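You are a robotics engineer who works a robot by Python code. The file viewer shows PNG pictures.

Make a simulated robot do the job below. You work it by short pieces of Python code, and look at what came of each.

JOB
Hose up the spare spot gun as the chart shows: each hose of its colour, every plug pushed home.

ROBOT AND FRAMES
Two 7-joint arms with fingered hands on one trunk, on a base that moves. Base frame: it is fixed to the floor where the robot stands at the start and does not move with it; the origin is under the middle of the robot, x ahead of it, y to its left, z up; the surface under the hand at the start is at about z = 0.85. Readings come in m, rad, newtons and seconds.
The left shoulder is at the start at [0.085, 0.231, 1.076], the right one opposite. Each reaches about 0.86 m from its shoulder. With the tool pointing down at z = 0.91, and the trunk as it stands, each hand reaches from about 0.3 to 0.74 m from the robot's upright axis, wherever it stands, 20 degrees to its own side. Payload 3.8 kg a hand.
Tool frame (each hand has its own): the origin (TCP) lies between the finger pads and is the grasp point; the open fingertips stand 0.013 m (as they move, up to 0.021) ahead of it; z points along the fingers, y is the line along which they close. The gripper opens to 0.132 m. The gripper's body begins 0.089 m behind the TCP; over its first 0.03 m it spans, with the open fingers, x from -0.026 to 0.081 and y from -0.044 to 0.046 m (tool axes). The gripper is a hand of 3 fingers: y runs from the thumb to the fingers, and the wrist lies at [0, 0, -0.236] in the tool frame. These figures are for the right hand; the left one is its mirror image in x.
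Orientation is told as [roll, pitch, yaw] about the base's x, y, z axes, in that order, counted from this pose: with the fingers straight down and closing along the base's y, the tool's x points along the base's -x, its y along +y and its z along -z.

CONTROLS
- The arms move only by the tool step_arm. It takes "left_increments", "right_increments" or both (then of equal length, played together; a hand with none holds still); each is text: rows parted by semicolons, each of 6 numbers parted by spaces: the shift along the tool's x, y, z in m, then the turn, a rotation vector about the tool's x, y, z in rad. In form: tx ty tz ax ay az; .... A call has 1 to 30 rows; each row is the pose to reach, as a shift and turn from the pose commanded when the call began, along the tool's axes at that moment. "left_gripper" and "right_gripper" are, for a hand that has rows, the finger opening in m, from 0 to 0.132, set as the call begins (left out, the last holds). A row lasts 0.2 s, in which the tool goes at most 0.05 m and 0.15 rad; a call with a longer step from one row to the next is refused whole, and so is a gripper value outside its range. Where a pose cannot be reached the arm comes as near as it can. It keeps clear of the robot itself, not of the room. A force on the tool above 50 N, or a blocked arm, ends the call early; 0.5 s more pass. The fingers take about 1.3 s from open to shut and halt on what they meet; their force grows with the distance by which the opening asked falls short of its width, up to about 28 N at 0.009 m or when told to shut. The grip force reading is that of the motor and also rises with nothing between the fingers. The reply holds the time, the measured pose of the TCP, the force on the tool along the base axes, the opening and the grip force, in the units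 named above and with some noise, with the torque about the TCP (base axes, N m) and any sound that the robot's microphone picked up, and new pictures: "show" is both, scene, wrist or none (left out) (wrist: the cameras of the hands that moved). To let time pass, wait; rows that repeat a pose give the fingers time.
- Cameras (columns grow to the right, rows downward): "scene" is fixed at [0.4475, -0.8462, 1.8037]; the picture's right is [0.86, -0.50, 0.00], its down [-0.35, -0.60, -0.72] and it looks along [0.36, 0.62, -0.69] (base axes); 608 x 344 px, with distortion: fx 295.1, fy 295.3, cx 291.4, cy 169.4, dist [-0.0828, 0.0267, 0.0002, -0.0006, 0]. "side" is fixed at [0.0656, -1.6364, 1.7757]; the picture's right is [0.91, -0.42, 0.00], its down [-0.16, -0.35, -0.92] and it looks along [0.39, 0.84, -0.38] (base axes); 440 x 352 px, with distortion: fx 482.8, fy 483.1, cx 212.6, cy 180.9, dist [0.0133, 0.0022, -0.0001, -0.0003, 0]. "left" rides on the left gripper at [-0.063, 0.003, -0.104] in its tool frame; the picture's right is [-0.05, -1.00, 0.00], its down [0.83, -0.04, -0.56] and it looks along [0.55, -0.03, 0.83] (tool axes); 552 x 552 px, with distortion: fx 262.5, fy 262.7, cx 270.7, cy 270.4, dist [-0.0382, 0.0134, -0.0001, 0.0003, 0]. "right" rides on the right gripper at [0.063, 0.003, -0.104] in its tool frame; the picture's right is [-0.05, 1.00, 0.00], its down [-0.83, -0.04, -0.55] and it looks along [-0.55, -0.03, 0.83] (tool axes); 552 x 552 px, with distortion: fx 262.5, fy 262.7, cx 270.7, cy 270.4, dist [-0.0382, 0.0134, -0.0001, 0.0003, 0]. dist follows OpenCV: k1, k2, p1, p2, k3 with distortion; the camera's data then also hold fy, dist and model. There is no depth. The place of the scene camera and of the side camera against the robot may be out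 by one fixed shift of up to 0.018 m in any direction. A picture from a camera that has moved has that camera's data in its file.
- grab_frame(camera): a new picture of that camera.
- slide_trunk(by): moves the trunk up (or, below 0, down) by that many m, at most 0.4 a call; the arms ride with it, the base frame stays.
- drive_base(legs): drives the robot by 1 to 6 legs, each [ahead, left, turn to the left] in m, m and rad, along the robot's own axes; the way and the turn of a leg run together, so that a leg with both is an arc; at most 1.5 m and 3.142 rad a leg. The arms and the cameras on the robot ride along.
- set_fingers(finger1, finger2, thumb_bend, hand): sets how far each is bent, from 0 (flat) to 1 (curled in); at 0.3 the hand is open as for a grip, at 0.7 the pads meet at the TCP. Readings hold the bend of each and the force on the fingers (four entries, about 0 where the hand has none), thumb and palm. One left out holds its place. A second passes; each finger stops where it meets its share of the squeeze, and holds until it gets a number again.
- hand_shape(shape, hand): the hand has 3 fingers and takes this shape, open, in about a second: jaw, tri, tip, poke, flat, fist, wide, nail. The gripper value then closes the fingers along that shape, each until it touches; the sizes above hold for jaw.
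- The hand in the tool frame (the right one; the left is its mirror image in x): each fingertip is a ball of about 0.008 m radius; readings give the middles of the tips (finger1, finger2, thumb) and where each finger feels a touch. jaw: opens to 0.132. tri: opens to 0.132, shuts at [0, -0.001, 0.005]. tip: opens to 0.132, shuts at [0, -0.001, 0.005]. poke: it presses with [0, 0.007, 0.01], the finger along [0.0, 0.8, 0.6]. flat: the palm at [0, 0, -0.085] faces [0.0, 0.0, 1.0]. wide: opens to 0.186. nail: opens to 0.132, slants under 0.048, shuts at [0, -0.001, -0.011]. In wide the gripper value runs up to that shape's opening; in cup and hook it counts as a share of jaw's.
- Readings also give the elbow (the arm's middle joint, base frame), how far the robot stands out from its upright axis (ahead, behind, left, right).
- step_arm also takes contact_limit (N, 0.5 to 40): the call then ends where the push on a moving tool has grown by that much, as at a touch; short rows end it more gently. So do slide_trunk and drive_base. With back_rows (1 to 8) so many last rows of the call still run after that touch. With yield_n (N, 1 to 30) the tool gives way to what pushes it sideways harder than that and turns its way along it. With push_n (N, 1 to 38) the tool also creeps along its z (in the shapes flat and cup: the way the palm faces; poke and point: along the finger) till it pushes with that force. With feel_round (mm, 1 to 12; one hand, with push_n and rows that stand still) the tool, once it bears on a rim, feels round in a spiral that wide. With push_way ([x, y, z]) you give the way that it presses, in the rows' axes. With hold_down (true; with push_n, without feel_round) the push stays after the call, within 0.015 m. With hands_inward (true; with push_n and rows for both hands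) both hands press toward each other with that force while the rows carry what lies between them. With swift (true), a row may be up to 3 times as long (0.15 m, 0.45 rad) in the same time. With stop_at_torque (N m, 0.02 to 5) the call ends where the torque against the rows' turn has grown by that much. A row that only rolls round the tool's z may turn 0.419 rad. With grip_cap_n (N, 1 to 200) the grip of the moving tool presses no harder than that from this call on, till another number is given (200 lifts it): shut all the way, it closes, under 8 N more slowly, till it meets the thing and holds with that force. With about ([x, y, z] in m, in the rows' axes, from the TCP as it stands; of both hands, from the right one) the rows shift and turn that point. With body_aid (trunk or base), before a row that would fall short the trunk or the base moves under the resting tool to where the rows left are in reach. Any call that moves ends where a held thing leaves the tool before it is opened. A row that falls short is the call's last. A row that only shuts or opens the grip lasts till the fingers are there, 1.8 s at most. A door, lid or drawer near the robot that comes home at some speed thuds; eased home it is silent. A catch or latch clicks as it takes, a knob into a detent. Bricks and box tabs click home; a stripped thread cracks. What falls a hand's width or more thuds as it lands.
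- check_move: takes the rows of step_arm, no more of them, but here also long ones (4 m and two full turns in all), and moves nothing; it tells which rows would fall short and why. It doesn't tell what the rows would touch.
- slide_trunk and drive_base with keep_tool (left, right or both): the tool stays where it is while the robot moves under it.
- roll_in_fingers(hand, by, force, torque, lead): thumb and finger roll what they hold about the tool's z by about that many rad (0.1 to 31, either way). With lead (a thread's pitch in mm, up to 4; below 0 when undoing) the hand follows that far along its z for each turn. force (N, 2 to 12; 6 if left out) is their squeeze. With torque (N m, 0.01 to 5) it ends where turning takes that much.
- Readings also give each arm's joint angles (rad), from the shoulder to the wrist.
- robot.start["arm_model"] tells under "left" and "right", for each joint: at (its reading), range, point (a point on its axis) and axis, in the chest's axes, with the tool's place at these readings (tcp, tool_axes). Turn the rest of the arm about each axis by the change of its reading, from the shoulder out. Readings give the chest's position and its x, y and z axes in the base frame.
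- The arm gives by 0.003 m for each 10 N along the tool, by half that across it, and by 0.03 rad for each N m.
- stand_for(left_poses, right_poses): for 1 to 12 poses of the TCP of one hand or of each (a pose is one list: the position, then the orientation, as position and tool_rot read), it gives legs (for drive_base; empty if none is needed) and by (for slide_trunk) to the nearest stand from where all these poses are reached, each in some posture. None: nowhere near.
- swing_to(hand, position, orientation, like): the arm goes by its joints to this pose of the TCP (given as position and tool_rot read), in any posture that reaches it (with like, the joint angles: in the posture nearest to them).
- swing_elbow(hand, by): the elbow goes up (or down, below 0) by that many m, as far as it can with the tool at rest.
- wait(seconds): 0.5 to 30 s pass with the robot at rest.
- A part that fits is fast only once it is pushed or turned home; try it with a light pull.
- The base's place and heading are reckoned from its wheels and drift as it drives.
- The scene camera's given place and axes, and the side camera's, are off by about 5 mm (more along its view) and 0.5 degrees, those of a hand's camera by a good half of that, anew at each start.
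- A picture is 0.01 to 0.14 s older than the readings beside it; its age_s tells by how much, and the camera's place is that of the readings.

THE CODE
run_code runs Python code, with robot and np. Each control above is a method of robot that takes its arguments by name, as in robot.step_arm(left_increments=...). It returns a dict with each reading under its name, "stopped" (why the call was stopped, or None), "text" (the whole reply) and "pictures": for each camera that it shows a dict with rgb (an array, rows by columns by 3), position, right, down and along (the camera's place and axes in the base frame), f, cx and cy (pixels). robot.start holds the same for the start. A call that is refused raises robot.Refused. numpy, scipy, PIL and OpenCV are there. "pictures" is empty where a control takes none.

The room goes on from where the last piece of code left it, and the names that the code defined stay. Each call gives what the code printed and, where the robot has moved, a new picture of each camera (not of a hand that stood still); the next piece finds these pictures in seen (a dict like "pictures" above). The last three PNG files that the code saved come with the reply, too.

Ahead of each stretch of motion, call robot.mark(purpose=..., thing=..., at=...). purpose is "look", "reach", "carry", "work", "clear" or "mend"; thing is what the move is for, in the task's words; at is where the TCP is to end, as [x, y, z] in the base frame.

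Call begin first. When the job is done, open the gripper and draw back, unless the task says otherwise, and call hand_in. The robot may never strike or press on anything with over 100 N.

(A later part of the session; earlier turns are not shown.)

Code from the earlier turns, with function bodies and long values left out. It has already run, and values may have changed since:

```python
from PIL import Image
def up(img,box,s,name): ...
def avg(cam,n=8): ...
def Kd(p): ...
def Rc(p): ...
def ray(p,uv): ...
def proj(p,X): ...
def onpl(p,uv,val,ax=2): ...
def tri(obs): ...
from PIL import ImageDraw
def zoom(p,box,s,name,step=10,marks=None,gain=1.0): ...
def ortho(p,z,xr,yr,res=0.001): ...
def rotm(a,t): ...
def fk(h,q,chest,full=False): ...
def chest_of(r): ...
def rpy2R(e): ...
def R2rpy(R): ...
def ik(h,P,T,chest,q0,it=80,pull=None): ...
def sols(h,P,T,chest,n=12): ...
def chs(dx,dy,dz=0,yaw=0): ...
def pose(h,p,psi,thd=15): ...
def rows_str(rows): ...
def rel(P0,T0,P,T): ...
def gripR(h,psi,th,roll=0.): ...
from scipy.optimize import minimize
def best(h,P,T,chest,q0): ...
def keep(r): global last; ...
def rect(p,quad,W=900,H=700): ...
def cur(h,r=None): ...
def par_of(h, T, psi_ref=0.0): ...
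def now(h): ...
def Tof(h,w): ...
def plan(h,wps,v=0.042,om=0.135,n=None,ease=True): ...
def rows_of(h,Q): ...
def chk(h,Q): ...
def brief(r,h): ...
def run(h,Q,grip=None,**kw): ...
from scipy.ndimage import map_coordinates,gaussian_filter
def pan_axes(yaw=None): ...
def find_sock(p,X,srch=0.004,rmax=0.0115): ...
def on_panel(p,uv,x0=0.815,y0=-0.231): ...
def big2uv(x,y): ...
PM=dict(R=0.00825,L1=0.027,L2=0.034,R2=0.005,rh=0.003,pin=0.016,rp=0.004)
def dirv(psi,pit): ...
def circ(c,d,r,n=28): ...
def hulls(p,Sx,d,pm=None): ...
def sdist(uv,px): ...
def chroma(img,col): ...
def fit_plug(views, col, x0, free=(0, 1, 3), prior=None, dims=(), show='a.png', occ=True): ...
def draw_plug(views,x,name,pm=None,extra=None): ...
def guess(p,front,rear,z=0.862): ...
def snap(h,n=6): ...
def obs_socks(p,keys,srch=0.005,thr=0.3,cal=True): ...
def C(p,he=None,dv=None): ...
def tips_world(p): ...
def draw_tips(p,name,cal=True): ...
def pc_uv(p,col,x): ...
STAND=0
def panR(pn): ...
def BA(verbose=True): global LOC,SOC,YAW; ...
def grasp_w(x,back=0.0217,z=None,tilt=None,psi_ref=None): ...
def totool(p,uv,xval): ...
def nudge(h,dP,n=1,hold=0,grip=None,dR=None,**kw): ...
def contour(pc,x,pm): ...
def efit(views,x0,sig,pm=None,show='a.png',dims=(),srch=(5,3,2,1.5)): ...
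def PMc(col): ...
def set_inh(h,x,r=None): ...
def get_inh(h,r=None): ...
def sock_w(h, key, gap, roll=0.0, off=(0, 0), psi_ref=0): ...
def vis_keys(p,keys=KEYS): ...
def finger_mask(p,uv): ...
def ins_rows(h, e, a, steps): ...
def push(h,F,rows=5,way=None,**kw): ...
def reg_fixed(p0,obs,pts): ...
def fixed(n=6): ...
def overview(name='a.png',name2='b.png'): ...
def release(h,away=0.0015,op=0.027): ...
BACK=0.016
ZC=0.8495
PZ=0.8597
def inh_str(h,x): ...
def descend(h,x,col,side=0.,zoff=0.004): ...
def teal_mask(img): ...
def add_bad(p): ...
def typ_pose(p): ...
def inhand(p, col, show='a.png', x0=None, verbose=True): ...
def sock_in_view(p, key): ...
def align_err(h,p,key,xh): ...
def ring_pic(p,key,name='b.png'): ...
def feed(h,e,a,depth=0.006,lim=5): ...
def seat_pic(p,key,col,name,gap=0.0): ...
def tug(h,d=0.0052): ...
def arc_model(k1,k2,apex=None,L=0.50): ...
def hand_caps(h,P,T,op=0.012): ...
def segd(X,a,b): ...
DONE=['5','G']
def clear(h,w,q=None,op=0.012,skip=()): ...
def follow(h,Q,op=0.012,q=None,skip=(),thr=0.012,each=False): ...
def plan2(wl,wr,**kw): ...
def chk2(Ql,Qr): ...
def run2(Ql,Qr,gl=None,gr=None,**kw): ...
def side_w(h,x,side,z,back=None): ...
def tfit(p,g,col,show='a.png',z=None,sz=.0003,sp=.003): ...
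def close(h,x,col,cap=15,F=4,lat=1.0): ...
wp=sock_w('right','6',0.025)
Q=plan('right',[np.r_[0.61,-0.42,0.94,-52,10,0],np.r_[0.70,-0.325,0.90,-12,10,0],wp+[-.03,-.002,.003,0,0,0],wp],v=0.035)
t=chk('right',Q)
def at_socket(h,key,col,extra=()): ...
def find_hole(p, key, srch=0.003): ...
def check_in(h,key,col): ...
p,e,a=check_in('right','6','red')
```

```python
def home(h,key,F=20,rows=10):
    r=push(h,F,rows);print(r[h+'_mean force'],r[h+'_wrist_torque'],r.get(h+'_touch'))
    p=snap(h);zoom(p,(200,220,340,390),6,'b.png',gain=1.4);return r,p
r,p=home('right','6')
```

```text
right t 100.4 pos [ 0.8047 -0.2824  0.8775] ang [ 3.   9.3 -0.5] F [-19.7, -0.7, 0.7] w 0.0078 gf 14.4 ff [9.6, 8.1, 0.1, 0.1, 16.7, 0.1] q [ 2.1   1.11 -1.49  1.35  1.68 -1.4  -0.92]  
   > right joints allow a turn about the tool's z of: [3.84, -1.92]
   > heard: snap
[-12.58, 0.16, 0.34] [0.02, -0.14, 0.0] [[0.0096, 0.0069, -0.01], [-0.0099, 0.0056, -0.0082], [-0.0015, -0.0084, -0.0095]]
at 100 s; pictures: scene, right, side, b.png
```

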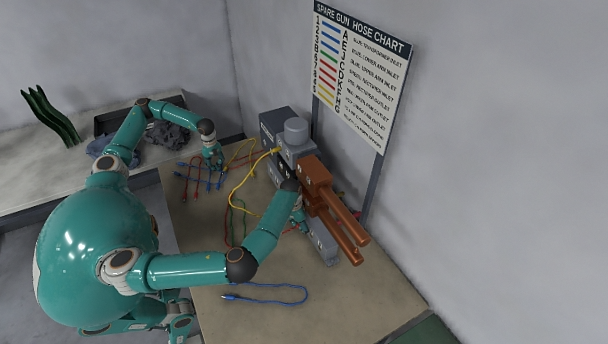

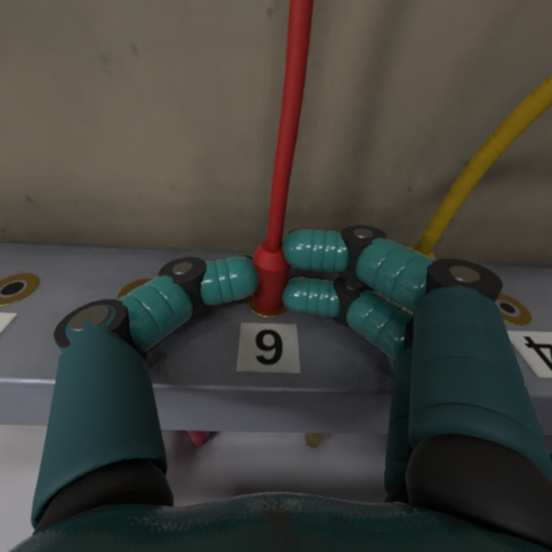

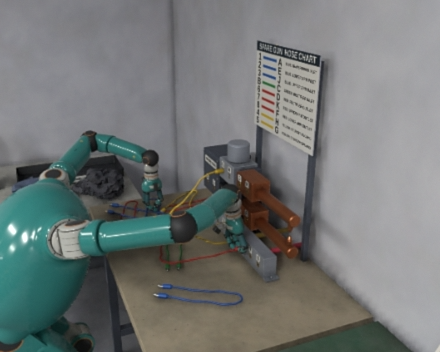

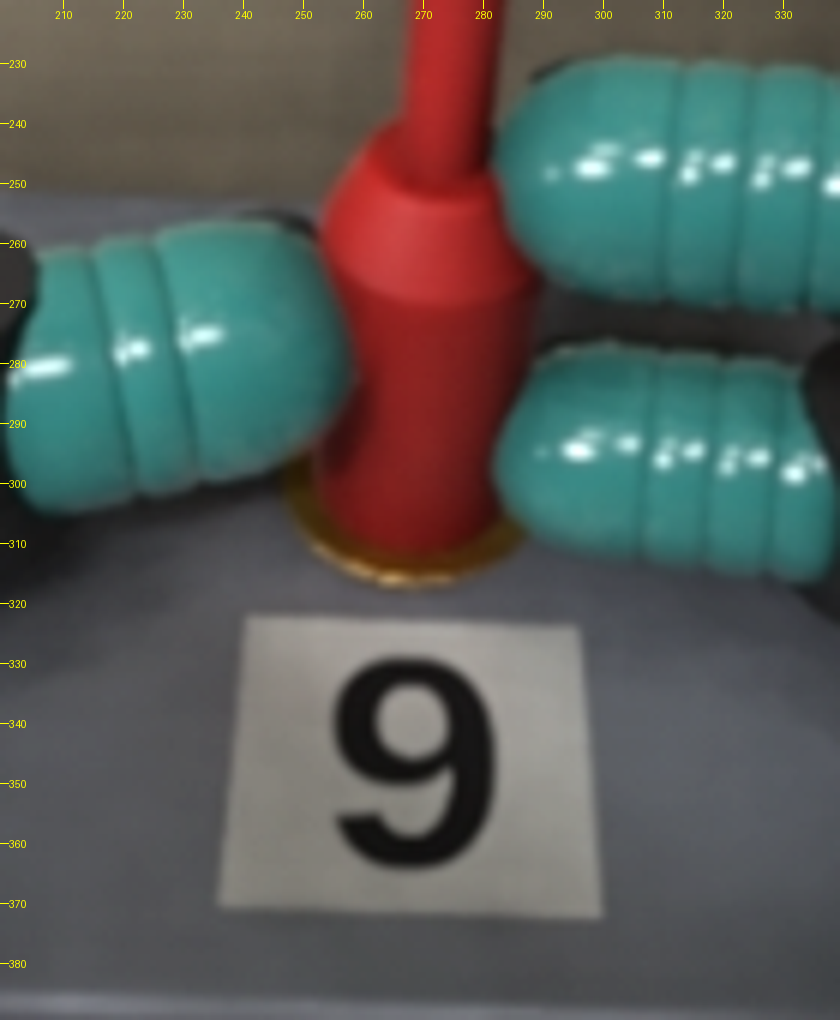

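```python
def tug(h,k=3.7,want=4):
    n=pan_axes()[0];F=-np.array(last[h+'_wrist_force'])@n
    r=nudge(h,-n*(F+want)/k*1e-3,n=2,hold=1);F2=np.array(r[h+'_wrist_force'])@n
    print('pull %.1f N, stiffness %.1f'%(F2,(F+F2)/((F+want)/k)))
    p=snap(h);zoom(p,(200,220,340,390),6,'b.png',gain=1.4);return F2
tug('right');DONE.append('6')
pLh=snap('left');zoom(pLh,(150,380,310,520),6,'a.png',step=10,gain=1.5)
```

```text
right t 101.2 pos [ 0.8047 -0.2817  0.8774] ang [ 3.   9.6 -0.5] F [-6.0, 0.3, 0.7] w 0.0078 gf 15.0 ff [7.7, 8.6, 0.0, 0.0, 15.4, 0.0] q [ 2.1   1.12 -1.48  1.37  1.67 -1.39 -0.9 ]  
   > right joints allow a turn about the tool's z of: [3.84, -2.094]
pull -6.0 N, stiffness 2.1
at 101 s; pictures: scene, side, b.png, a.png
```

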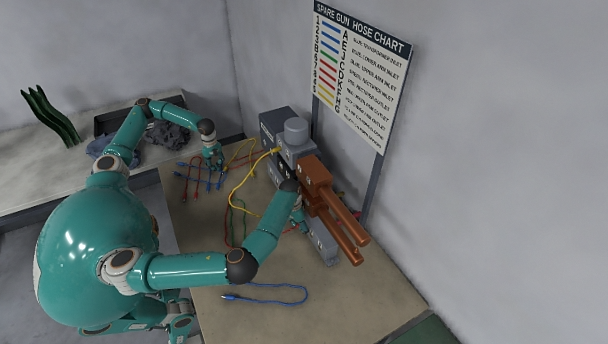

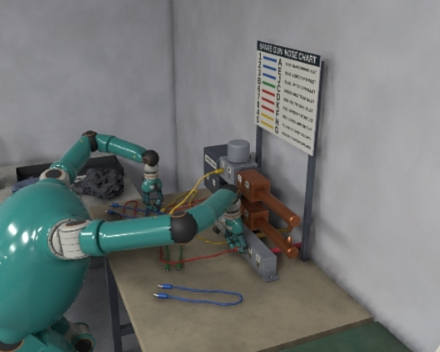

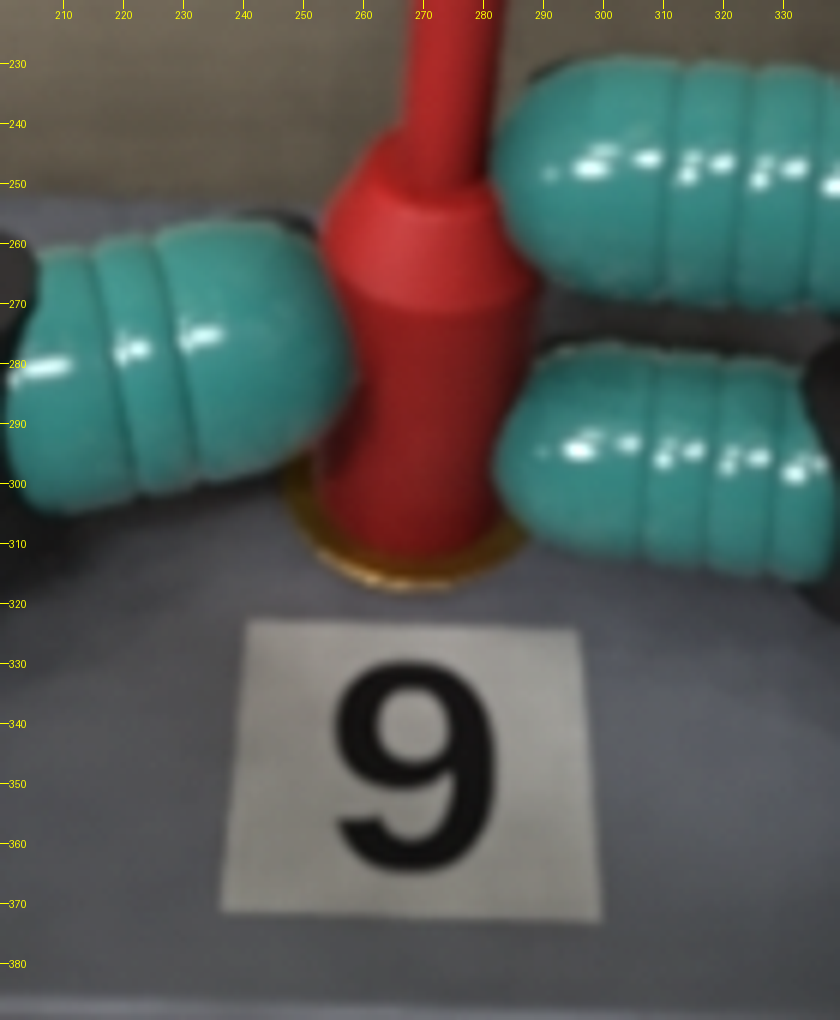

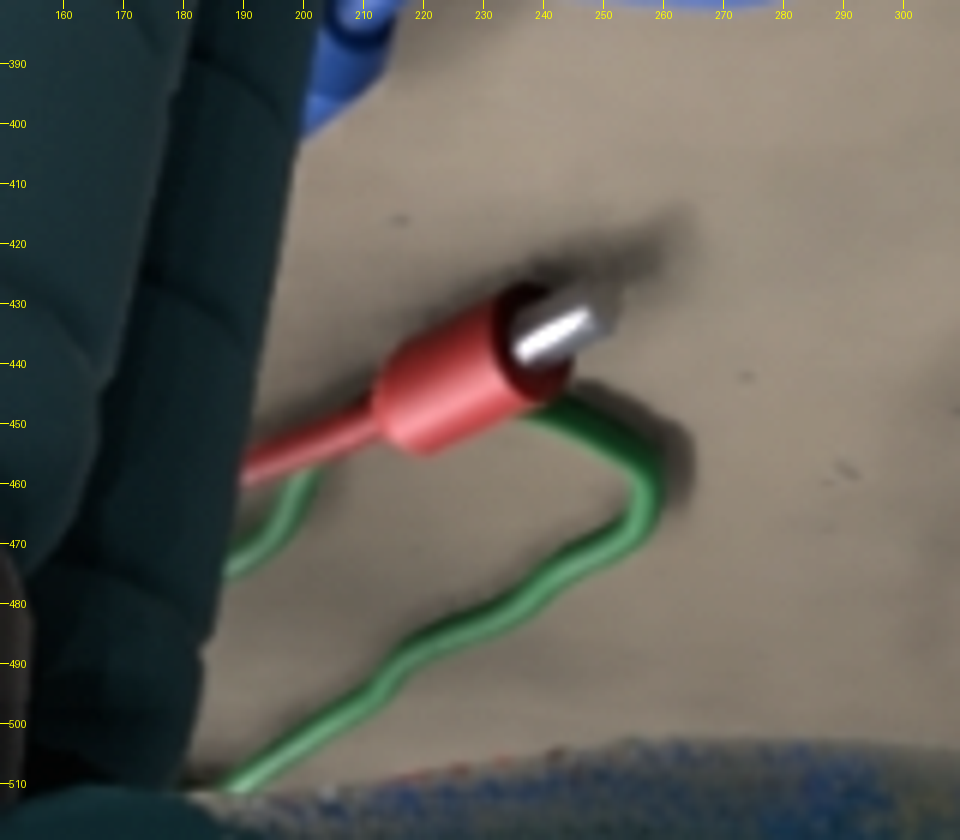

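```python
F2=tug('right',k=2.3)
x=tfit(pLh,guess(C(pLh),(238,437),(214,448),PZ),'red',show='c.png');print(x,np.degrees(x[3]))
if F2>1.5:
    robot.mark(purpose='clear',thing='red plug in socket 6',at=[0.79,-0.285,0.91])
    r=release('right',away=0.0015,op=0.024)
    w0=now('right');wg=grasp_w(x,back=BACK,z=0.882,psi_ref=0)
    Q=plan('right',[w0+[-.012,0,.035,0,1,0],np.r_[0.66,-0.29,0.96,10,10,0],np.r_[0.535,-0.2,0.96,30,10,0],np.r_[0.52,-0.06,0.94,wg[3]-5,10,0],np.r_[0.585,0.0,0.905,wg[3],10,0],wg]);t=chk('right',Q);print(len(Q),t);follow('right',Q,0.027,skip='6')
```

```text
right t 102.3 pos [ 0.8044 -0.2819  0.8779] ang [ 2.9  9.8 -0.3] F [2.8, 0.9, 1.1] w 0.0077 gf 15.8 ff [6.1, 7.6, 0.1, 0.0, 13.5, 0.0] q [ 2.1   1.12 -1.48  1.38  1.67 -1.39 -0.9 ]  
   > right joints allow a turn about the tool's z of: [3.84, -2.094]
pull 2.7 N, stiffness 2.0
[ 0.6455  0.0217  0.8597  0.9296 -0.0006] 53.26422123863002
right t 103.3 pos [ 0.8041 -0.2815  0.8776] ang [ 2.9  9.7 -0.4] F [0.2, 0.0, 0.4] w 0.0179 gf 0.0 ff [0.0, 0.0, 0.0, 0.1, 0.0, 0.0] q [ 2.1   1.12 -1.48  1.38  1.67 -1.39 -0.9 ]  
   > right joints allow a turn about the tool's z of: [3.84, -2.094]
17 every row is in reach
right fingertips at the last pose, as now bent (base frame): [[0.611, 0.009, 0.89], [0.625, 0.028, 0.895], [0.651, -0.007, 0.894]]
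closest: {'panel': (0.007, 'tip', 0)} q [ 2.23  0.69 -1.43  1.73  1.69 -1.34 -0.98] ik err 0.0000
at 104 s; pictures: scene, right, side, b.png, c.png
```

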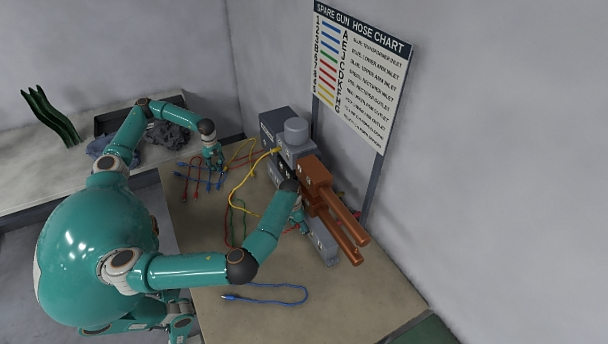

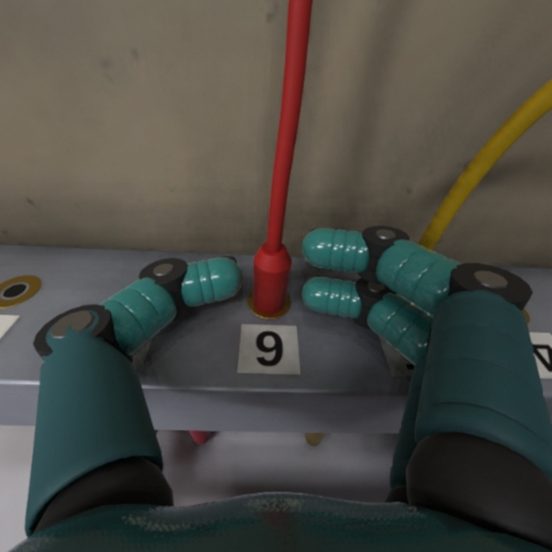

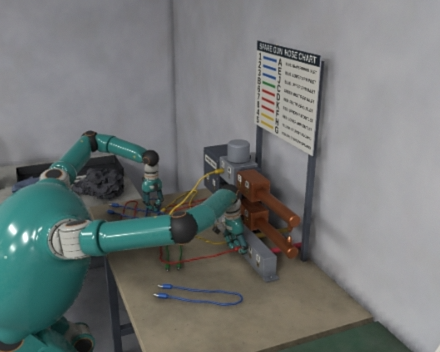

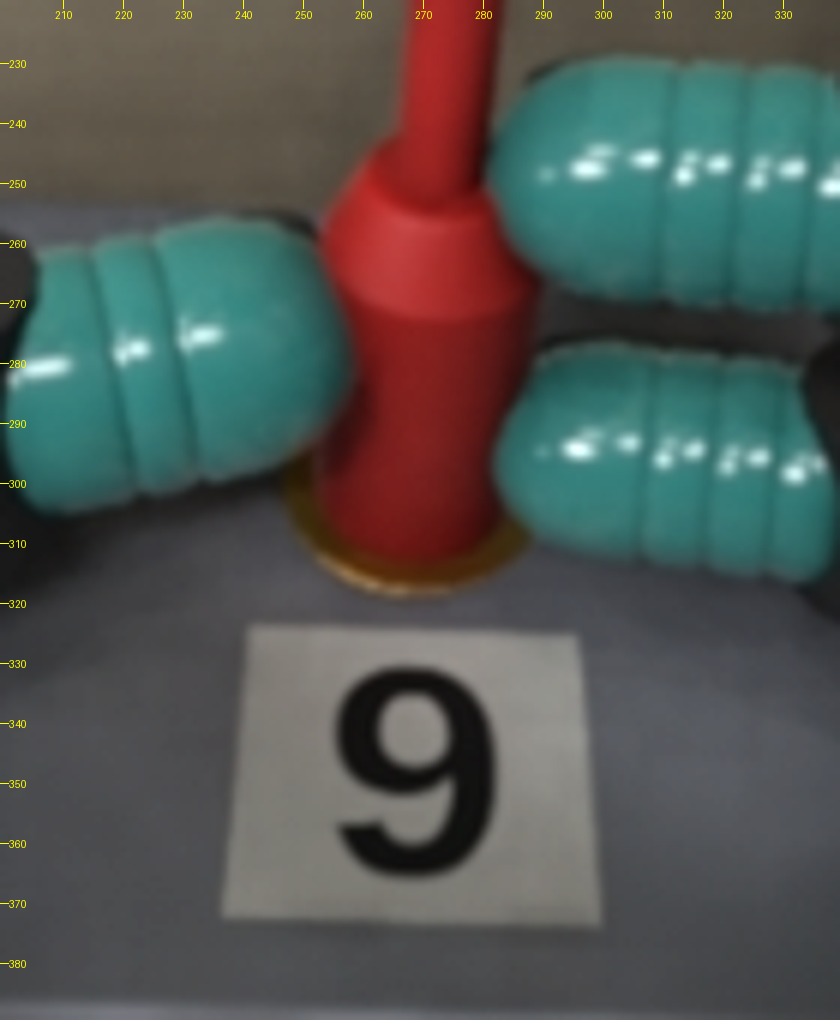

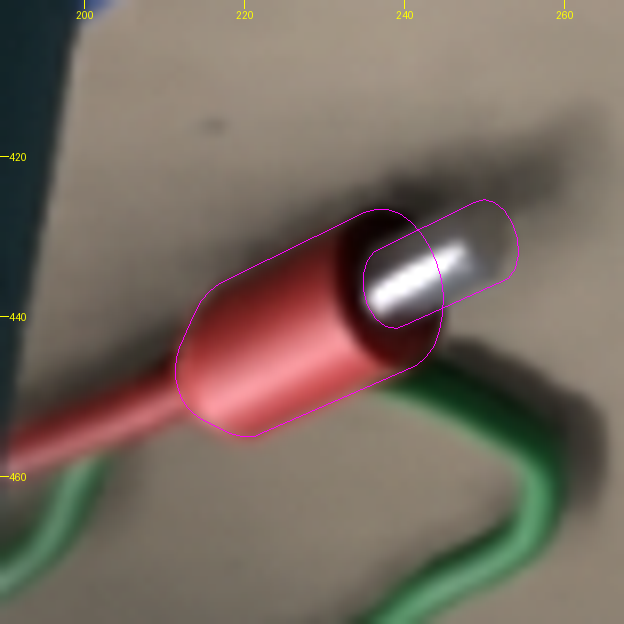

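```python
robot.mark(purpose='reach',thing='red hose, second plug',at=list(wg[:2])+[0.849])
r=run('right',Q)
p=snap('right');x2=tfit(p,x,'red');print(x2,inh_str('right',x2))
def foot(p,x,name,side=0.,op=0.024,R=0.09):
    # top view round the plug with the places where the fingers will stand
    h=p['hand'];q=dict(C(p));q['rgb']=np.clip(p['rgb']*1.5,0,255).astype(np.uint8);res=0.0002
    xr=(x[0]-R,x[0]+R);yr=(x[1]-R,x[1]+R);im=ortho(q,0.855,xr,yr,res);dr=ImageDraw.Draw(im);w=side_w(h,x,side,ZC)
    for nm,a_,b_,r_ in hand_caps(h,w[:3],Tof(h,w),op):
        if nm=='tip':
            for X in (a_,b_):
                c_=((yr[1]-X[1])/res,(xr[1]-X[0])/res);rr=.008/res;dr.ellipse([c_[0]-rr,c_[1]-rr,c_[0]+rr,c_[1]+rr],outline=(255,0,255))
    im.save(name)
foot(p,x2,'b.png')
```

```text
right t 107.4 pos [0.6349 0.0081 0.8833] ang [53.6  9.9  0.2] F [-0.6, -0.5, -0.3] w 0.0236 gf 0.1 ff [0.0, 0.1, 0.1, 0.1, 0.0, 0.0] q [ 2.24  0.7  -1.43  1.74  1.7  -1.34 -0.98]  
   > right joints allow a turn about the tool's z of: [4.014, -1.92]
[ 0.6455  0.024   0.8595  0.9571 -0.0001] ahead 0.0191 side 0.0005 up -0.0238 yaw 1.2 pitch -0.0
at 107 s; pictures: scene, right, side, a.png, b.png
```

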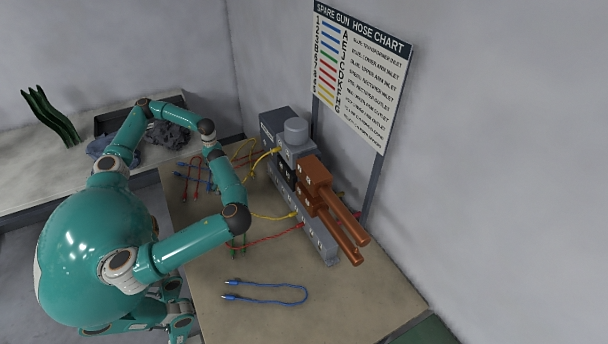

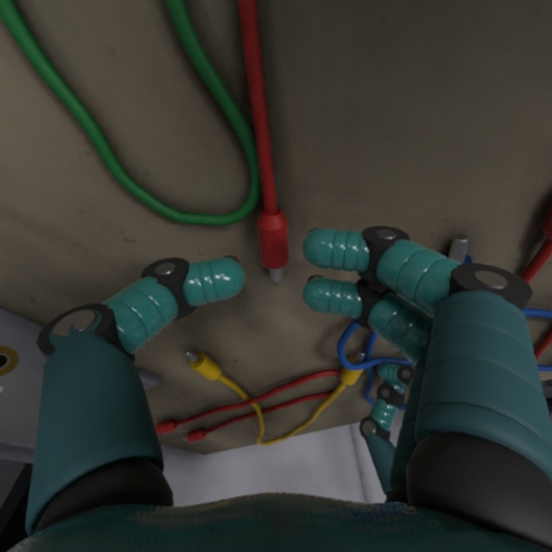

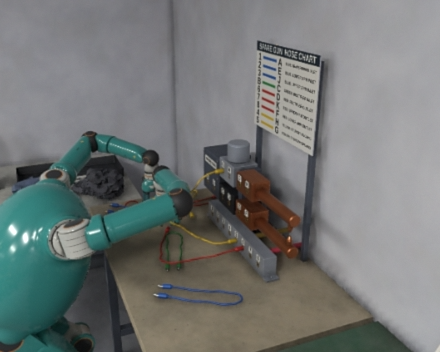

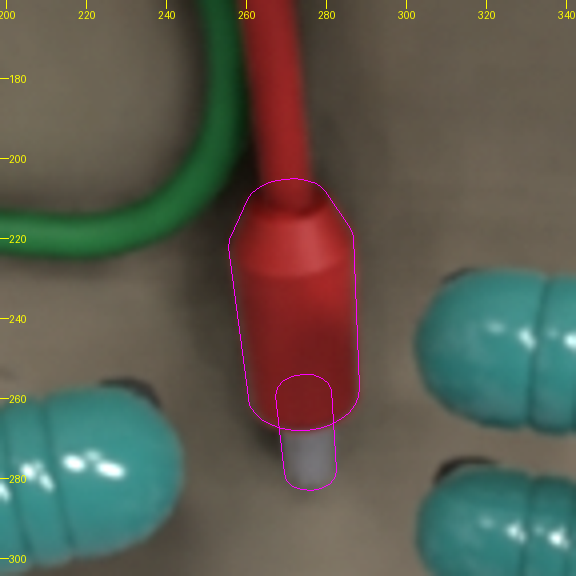

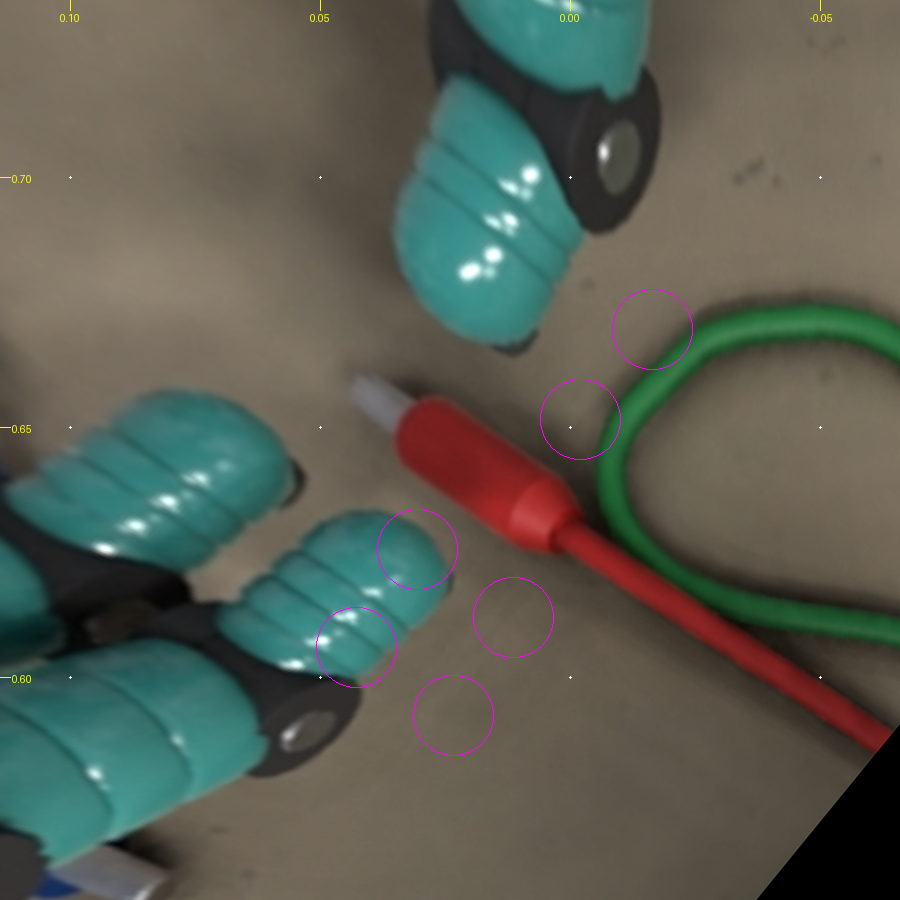

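```python
def descend(h,x,col,side=0.,zoff=0.004,grip=None):
    wg=side_w(h,x,side,ZC+zoff);w0=now(h);mid=wg.copy();mid[2]=wg[2]+0.45*(w0[2]-wg[2])
    r=run(h,plan(h,[mid,wg],v=0.012),grip=grip)
    p=snap(h);x=tfit(p,x,col);print(inh_str(h,x),efit.rms,efit.n);return x,p
x3,p=descend('right',x2,'red')
x4,p=close('right',x3,'red')
```

```text
right t 108.6 pos [0.636  0.0108 0.8523] ang [54.7 10.2  0.2] F [-0.3, 0.9, 0.6] w 0.0236 gf 0.1 ff [0.0, 0.1, 0.0, 0.0, 0.1, 0.0] q [ 2.19  0.68 -1.45  1.74  1.64 -1.3  -0.98]  
   > right joints allow a turn about the tool's z of: [4.014, -1.92]
ahead 0.0172 side 0.0009 up 0.0075 yaw 0.1 pitch 0.0 0.3203245019265781 [65]
right t 109.9 pos [0.6366 0.0136 0.8482] ang [55.  10.1  0.1] F [0.1, 0.7, 2.8] w 0.0244 gf 0.1 ff [2.9, 0.0, 0.1, 0.0, 0.0, 0.1] q [ 2.19  0.67 -1.46  1.73  1.64 -1.3  -0.99]  
   > right joints allow a turn about the tool's z of: [4.014, -1.92]
[[0.0157, 0.0145, -0.0039], None, None]
right t 111.3 pos [0.6348 0.0132 0.8481] ang [55.  10.1  0.2] F [-1.3, 1.2, 2.4] w 0.0118 gf 14.7 ff [6.6, 6.1, 0.0, 0.0, 11.2, 0.0] q [ 2.19  0.68 -1.46  1.73  1.64 -1.3  -0.99]  
   > right joints allow a turn about the tool's z of: [4.014, -1.92]
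[[0.0103, 0.0098, -0.0089], [-0.0109, 0.0069, -0.0096], [0.0001, -0.0075, -0.0105]] [[0.0123, 0.0133, -0.0119], [-0.0118, 0.0135, -0.0111], [-0.0008, -0.0136, -0.0128]]
in hand: ahead 0.0130 side -0.0006 up 0.0111 yaw -0.9 pitch -0.1 rms 0.13 [37]
at 111 s; pictures: scene, right, side, a.png, b.png
```

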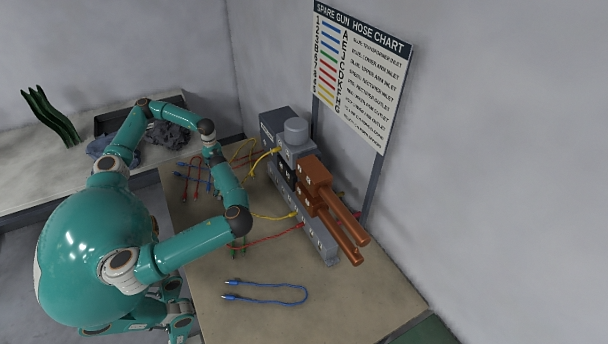

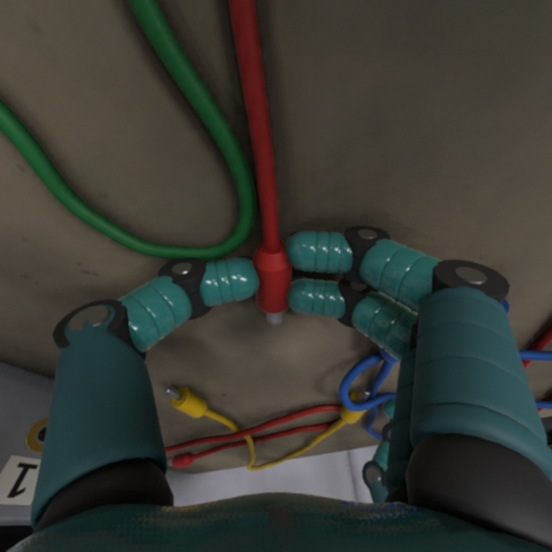

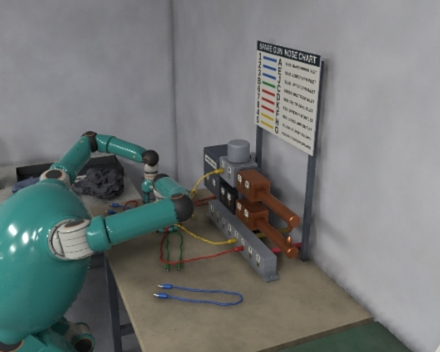

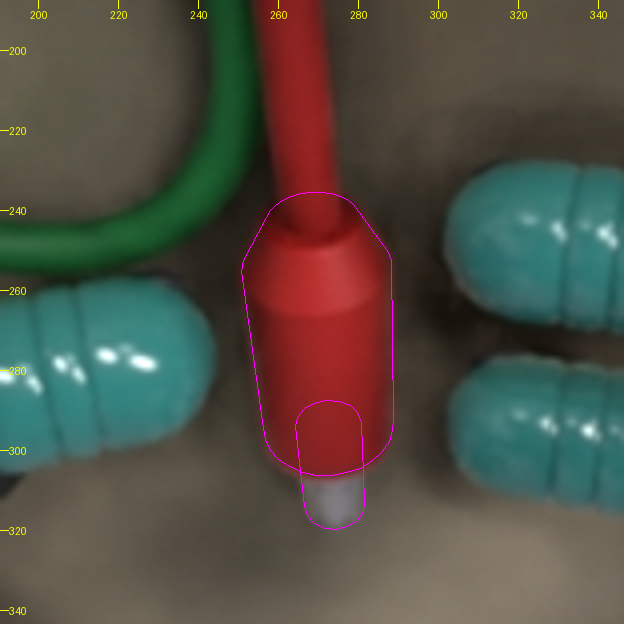

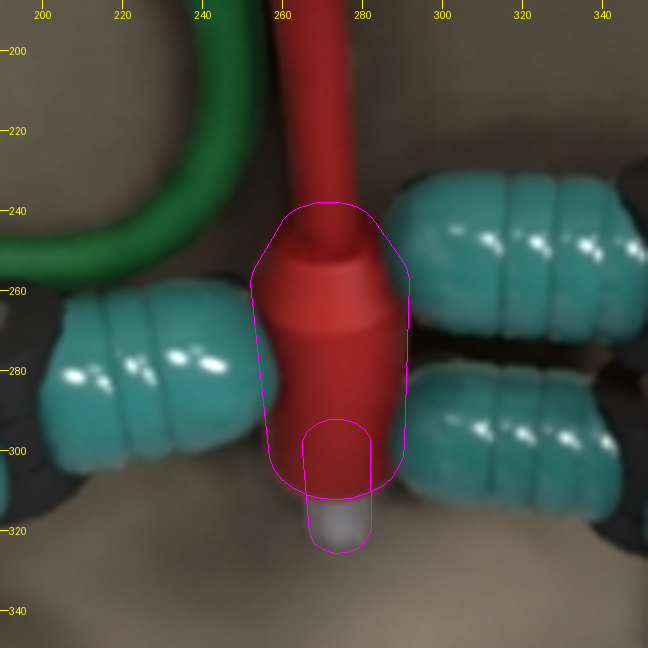

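```python
def rows_metric(p,x):
    pc=C(p);d=dirv(x[3],x[4]);v=pc['position']-x[:3];u=v-(v@d)*d;u/=np.linalg.norm(u)
    return proj(pc,[x[:3]+u*PM['R'],x[:3]-d*PM['L1']+u*PM['R'],x[:3]-d*PM['L2']+u*PM['R2']])[:,1]
print(rows_metric(p,x4))
d=dirv(x4[3],0);P_,T_=cur('right');dn=list(map(float,T_.T@np.array([0,0,-1.])))
robot.mark(purpose='mend',thing='red hose, second plug',at=list(P_-d*.0025))
rows=[np.zeros(6),np.r_[T_.T@(-d*.0025),0,0,0],np.r_[T_.T@(-d*.0025),0,0,0]]
r=keep(robot.step_arm(right_increments=rows_str(rows),right_gripper=0.021));brief(r,'right')
r=nudge('right',[0,0,0],n=3,grip=0.0,grip_cap_n=15,push_n=4,push_way=dn);print(r.get('right_touch'))
p=snap('right');x4=inhand(p,'red',show='b.png');print(rows_metric(p,x4))
```

```text
[312.4484 271.4246 253.663 ]
right t 112.8 pos [0.6334 0.0109 0.8476] ang [55.  10.1  0.1] F [0.8, -0.1, 3.2] w 0.0202 gf 0.0 ff [2.3, 0.0, 0.1, 0.0, 0.1, 0.0] q [ 2.18  0.68 -1.46  1.74  1.63 -1.3  -0.99]  
   > right joints allow a turn about the tool's z of: [4.014, -1.92]
right t 114.1 pos [0.6334 0.0107 0.8483] ang [55.  10.1  0.2] F [-0.7, 0.2, 2.3] w 0.0116 gf 15.3 ff [7.2, 5.0, 0.0, 0.1, 10.2, 0.0] q [ 2.18  0.68 -1.46  1.74  1.64 -1.3  -0.99]  
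   > right joints allow a turn about the tool's z of: [4.014, -1.92]
[[0.0116, 0.0082, -0.0085], [-0.0111, 0.0079, -0.0103], [0.0005, -0.0078, -0.0109]]
in hand: ahead 0.0154 side 0.0020 up 0.0111 yaw 1.2 pitch -1.1 rms 0.21 [37]
[315.3689 275.8492 258.2967]
at 114 s; pictures: scene, side, b.png
```

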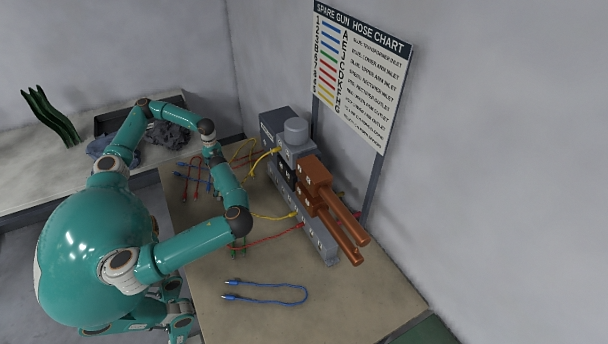

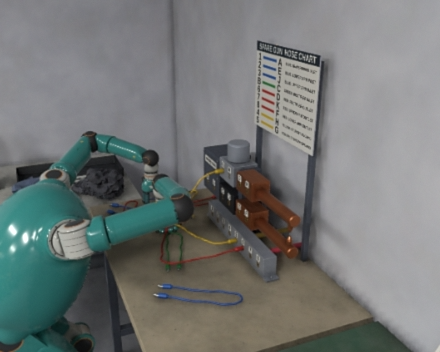

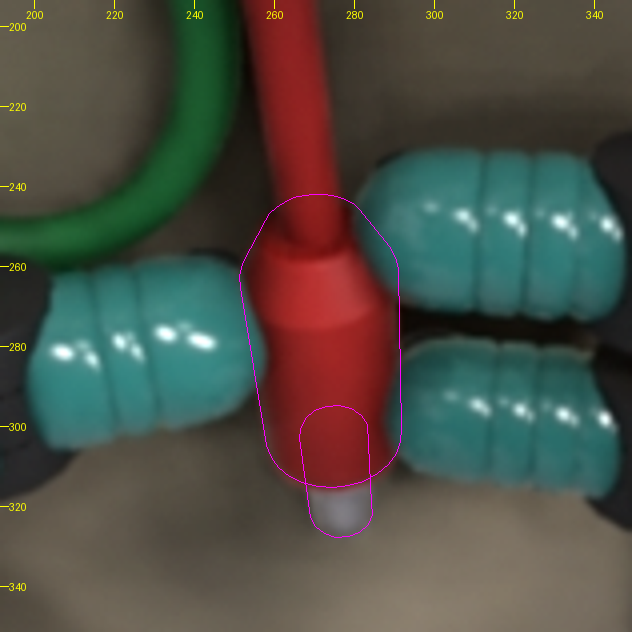

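```python
wp=sock_w('right','D',0.025,roll=12);print(wp);w0=now('right')
Q=plan('right',[w0+[-.008,-.005,.04,-2,0,0],np.r_[0.585,-0.02,1.02,38,10,3],np.r_[0.595,-0.135,1.065,18,10,9],np.r_[0.685,-0.178,1.035,2,10,12],wp+[-.035,-.004,.006,0,0,0],wp],v=0.036);t=chk('right',Q);print(len(Q),t);follow('right',Q)
if 'fall short' not in t:
    robot.mark(purpose='carry',thing='red hose, second plug to socket D',at=list(wp[:3]))
    r=run('right',Q)
    p,e,a=at_socket('right','D','red')
    fa,fb=fixed();Image.fromarray(np.hstack([np.array(zoom(fa,(150,95,390,320),4,None,step=0,gain=1.3)),np.array(zoom(fb,(100,125,310,350),4,None,step=0,gain=1.2))])).save('c.png')
```

```text
[ 0.7884 -0.1509  1.0006 -4.5638 10.8861 12.    ]
16 every row is in reach
right fingertips at the last pose, as now bent (base frame): [[0.775, -0.142, 1.011], [0.799, -0.143, 1.016], [0.785, -0.169, 1.009]]
closest: {} q [ 2.3   0.98 -1.39  1.32  1.83 -1.47 -0.6 ] ik err 0.0000
right t 117.8 pos [ 0.7865 -0.1507  0.9993] ang [-4.4 10.9 11.8] F [-0.2, 0.0, -0.2] w 0.0091 gf 10.8 ff [5.4, 4.8, 0.0, 0.0, 9.9, 0.0] q [ 2.3   0.99 -1.38  1.34  1.82 -1.46 -0.59]  
   > right joints allow a turn about the tool's z of: [3.665, -2.443]
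in hand: ahead 0.0192 side -0.0002 up 0.0111 yaw -0.5 pitch 5.1 rms 0.22 [36]
1 [-0.3  0.9] 0.07  | 2 [-0.2  1. ] 0.05  | 3 [0.2 1.2] 0.04  | 4 [0.5 1.3] 0.05  | B [-1.3  0.7] 0.05  | 
hole [281.5 332.3] 0.08 vs [281.4 332.7]
err [ 0.0085  0.0033 -0.0005] [ 2.8307 -5.8649]
at 118 s; pictures: scene, right, side, a.png, b.png, c.png
```

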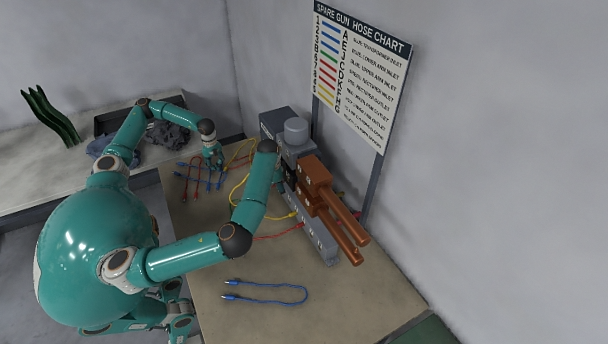

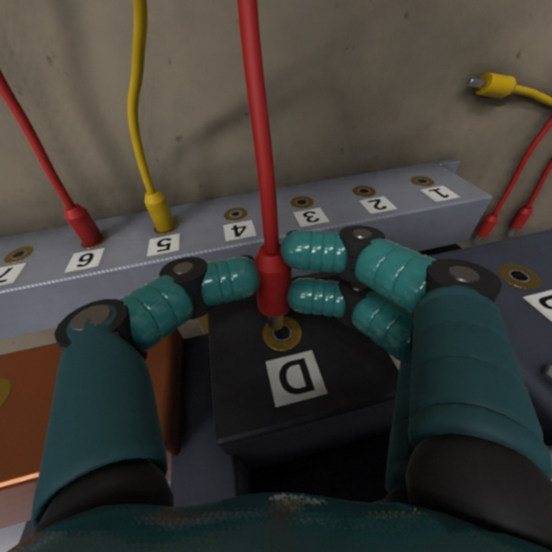

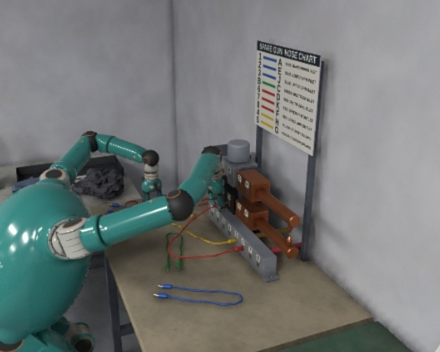

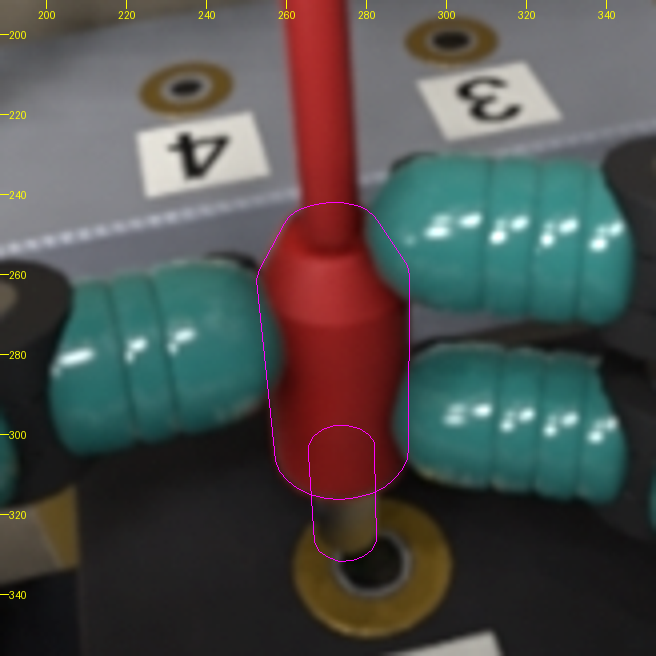

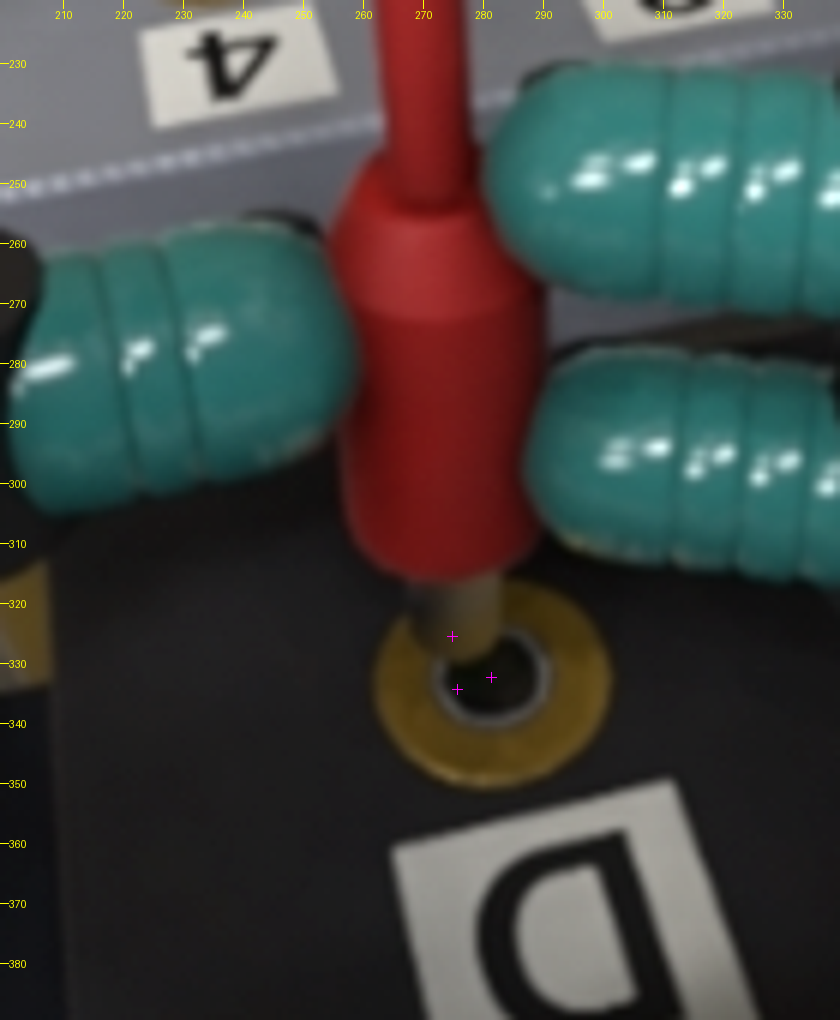

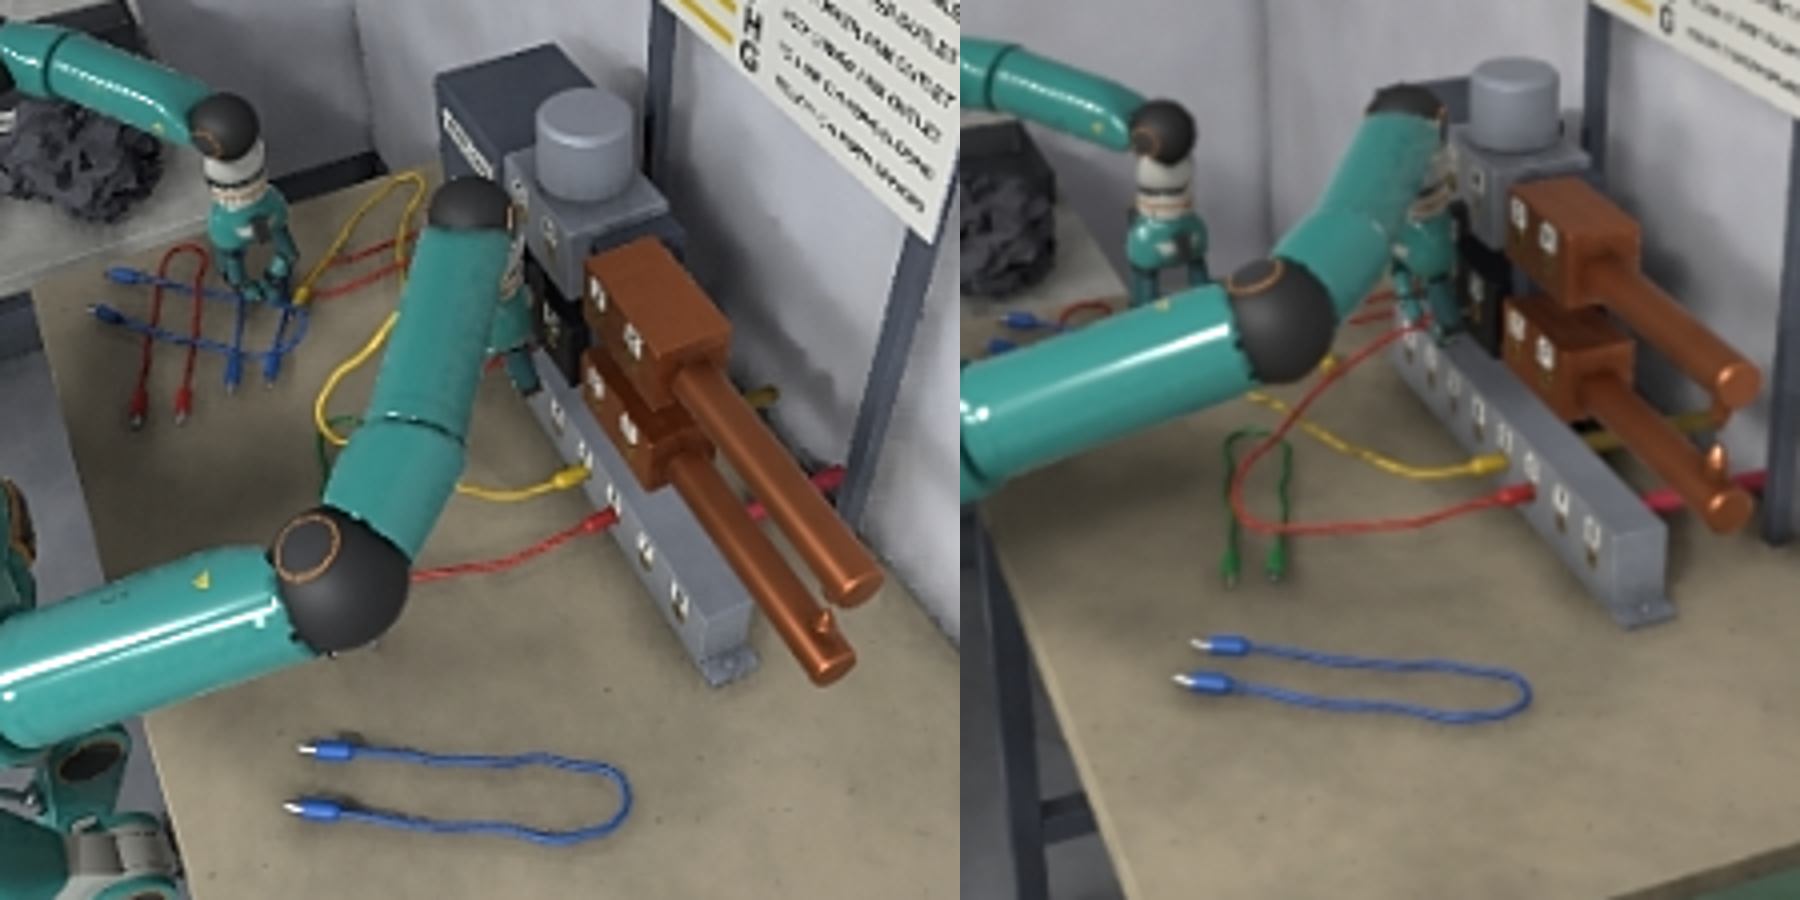

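```python
import inspect
brief(last,'right');brief(last,'left')
print(e,a,rows_metric(p,get_inh('right',p['r'])))
ring_pic(p,'D');Image.fromarray(p['rgb']).resize((1104,1104),Image.BICUBIC).save('a.png')
```

```text
right t 117.8 pos [ 0.7865 -0.1507  0.9993] ang [-4.4 10.9 11.8] F [-0.2, 0.0, -0.2] w 0.0091 gf 10.8 ff [5.4, 4.8, 0.0, 0.0, 9.9, 0.0] q [ 2.3   0.99 -1.38  1.34  1.82 -1.46 -0.59]  
   > right joints allow a turn about the tool's z of: [3.665, -2.443]
left t 117.8 pos [0.6436 0.2085 0.8628] ang [-83.4   0.3   0.1] F [-1.7, 1.4, 7.3] w 0.0 gf 28.0 ff [0.0, 0.1, 0.0, 0.0, 0.0, 0.0] q [ 2.1   1.45 -1.52  1.95 -1.36  1.43  1.05]  
   > right joints allow a turn about the tool's z of: [3.665, -2.443]
[ 0.0085  0.0033 -0.0005] [ 2.8307 -5.8649] [316.3199 272.8548 255.4696]
at 118 s; pictures: b.png, a.png
```

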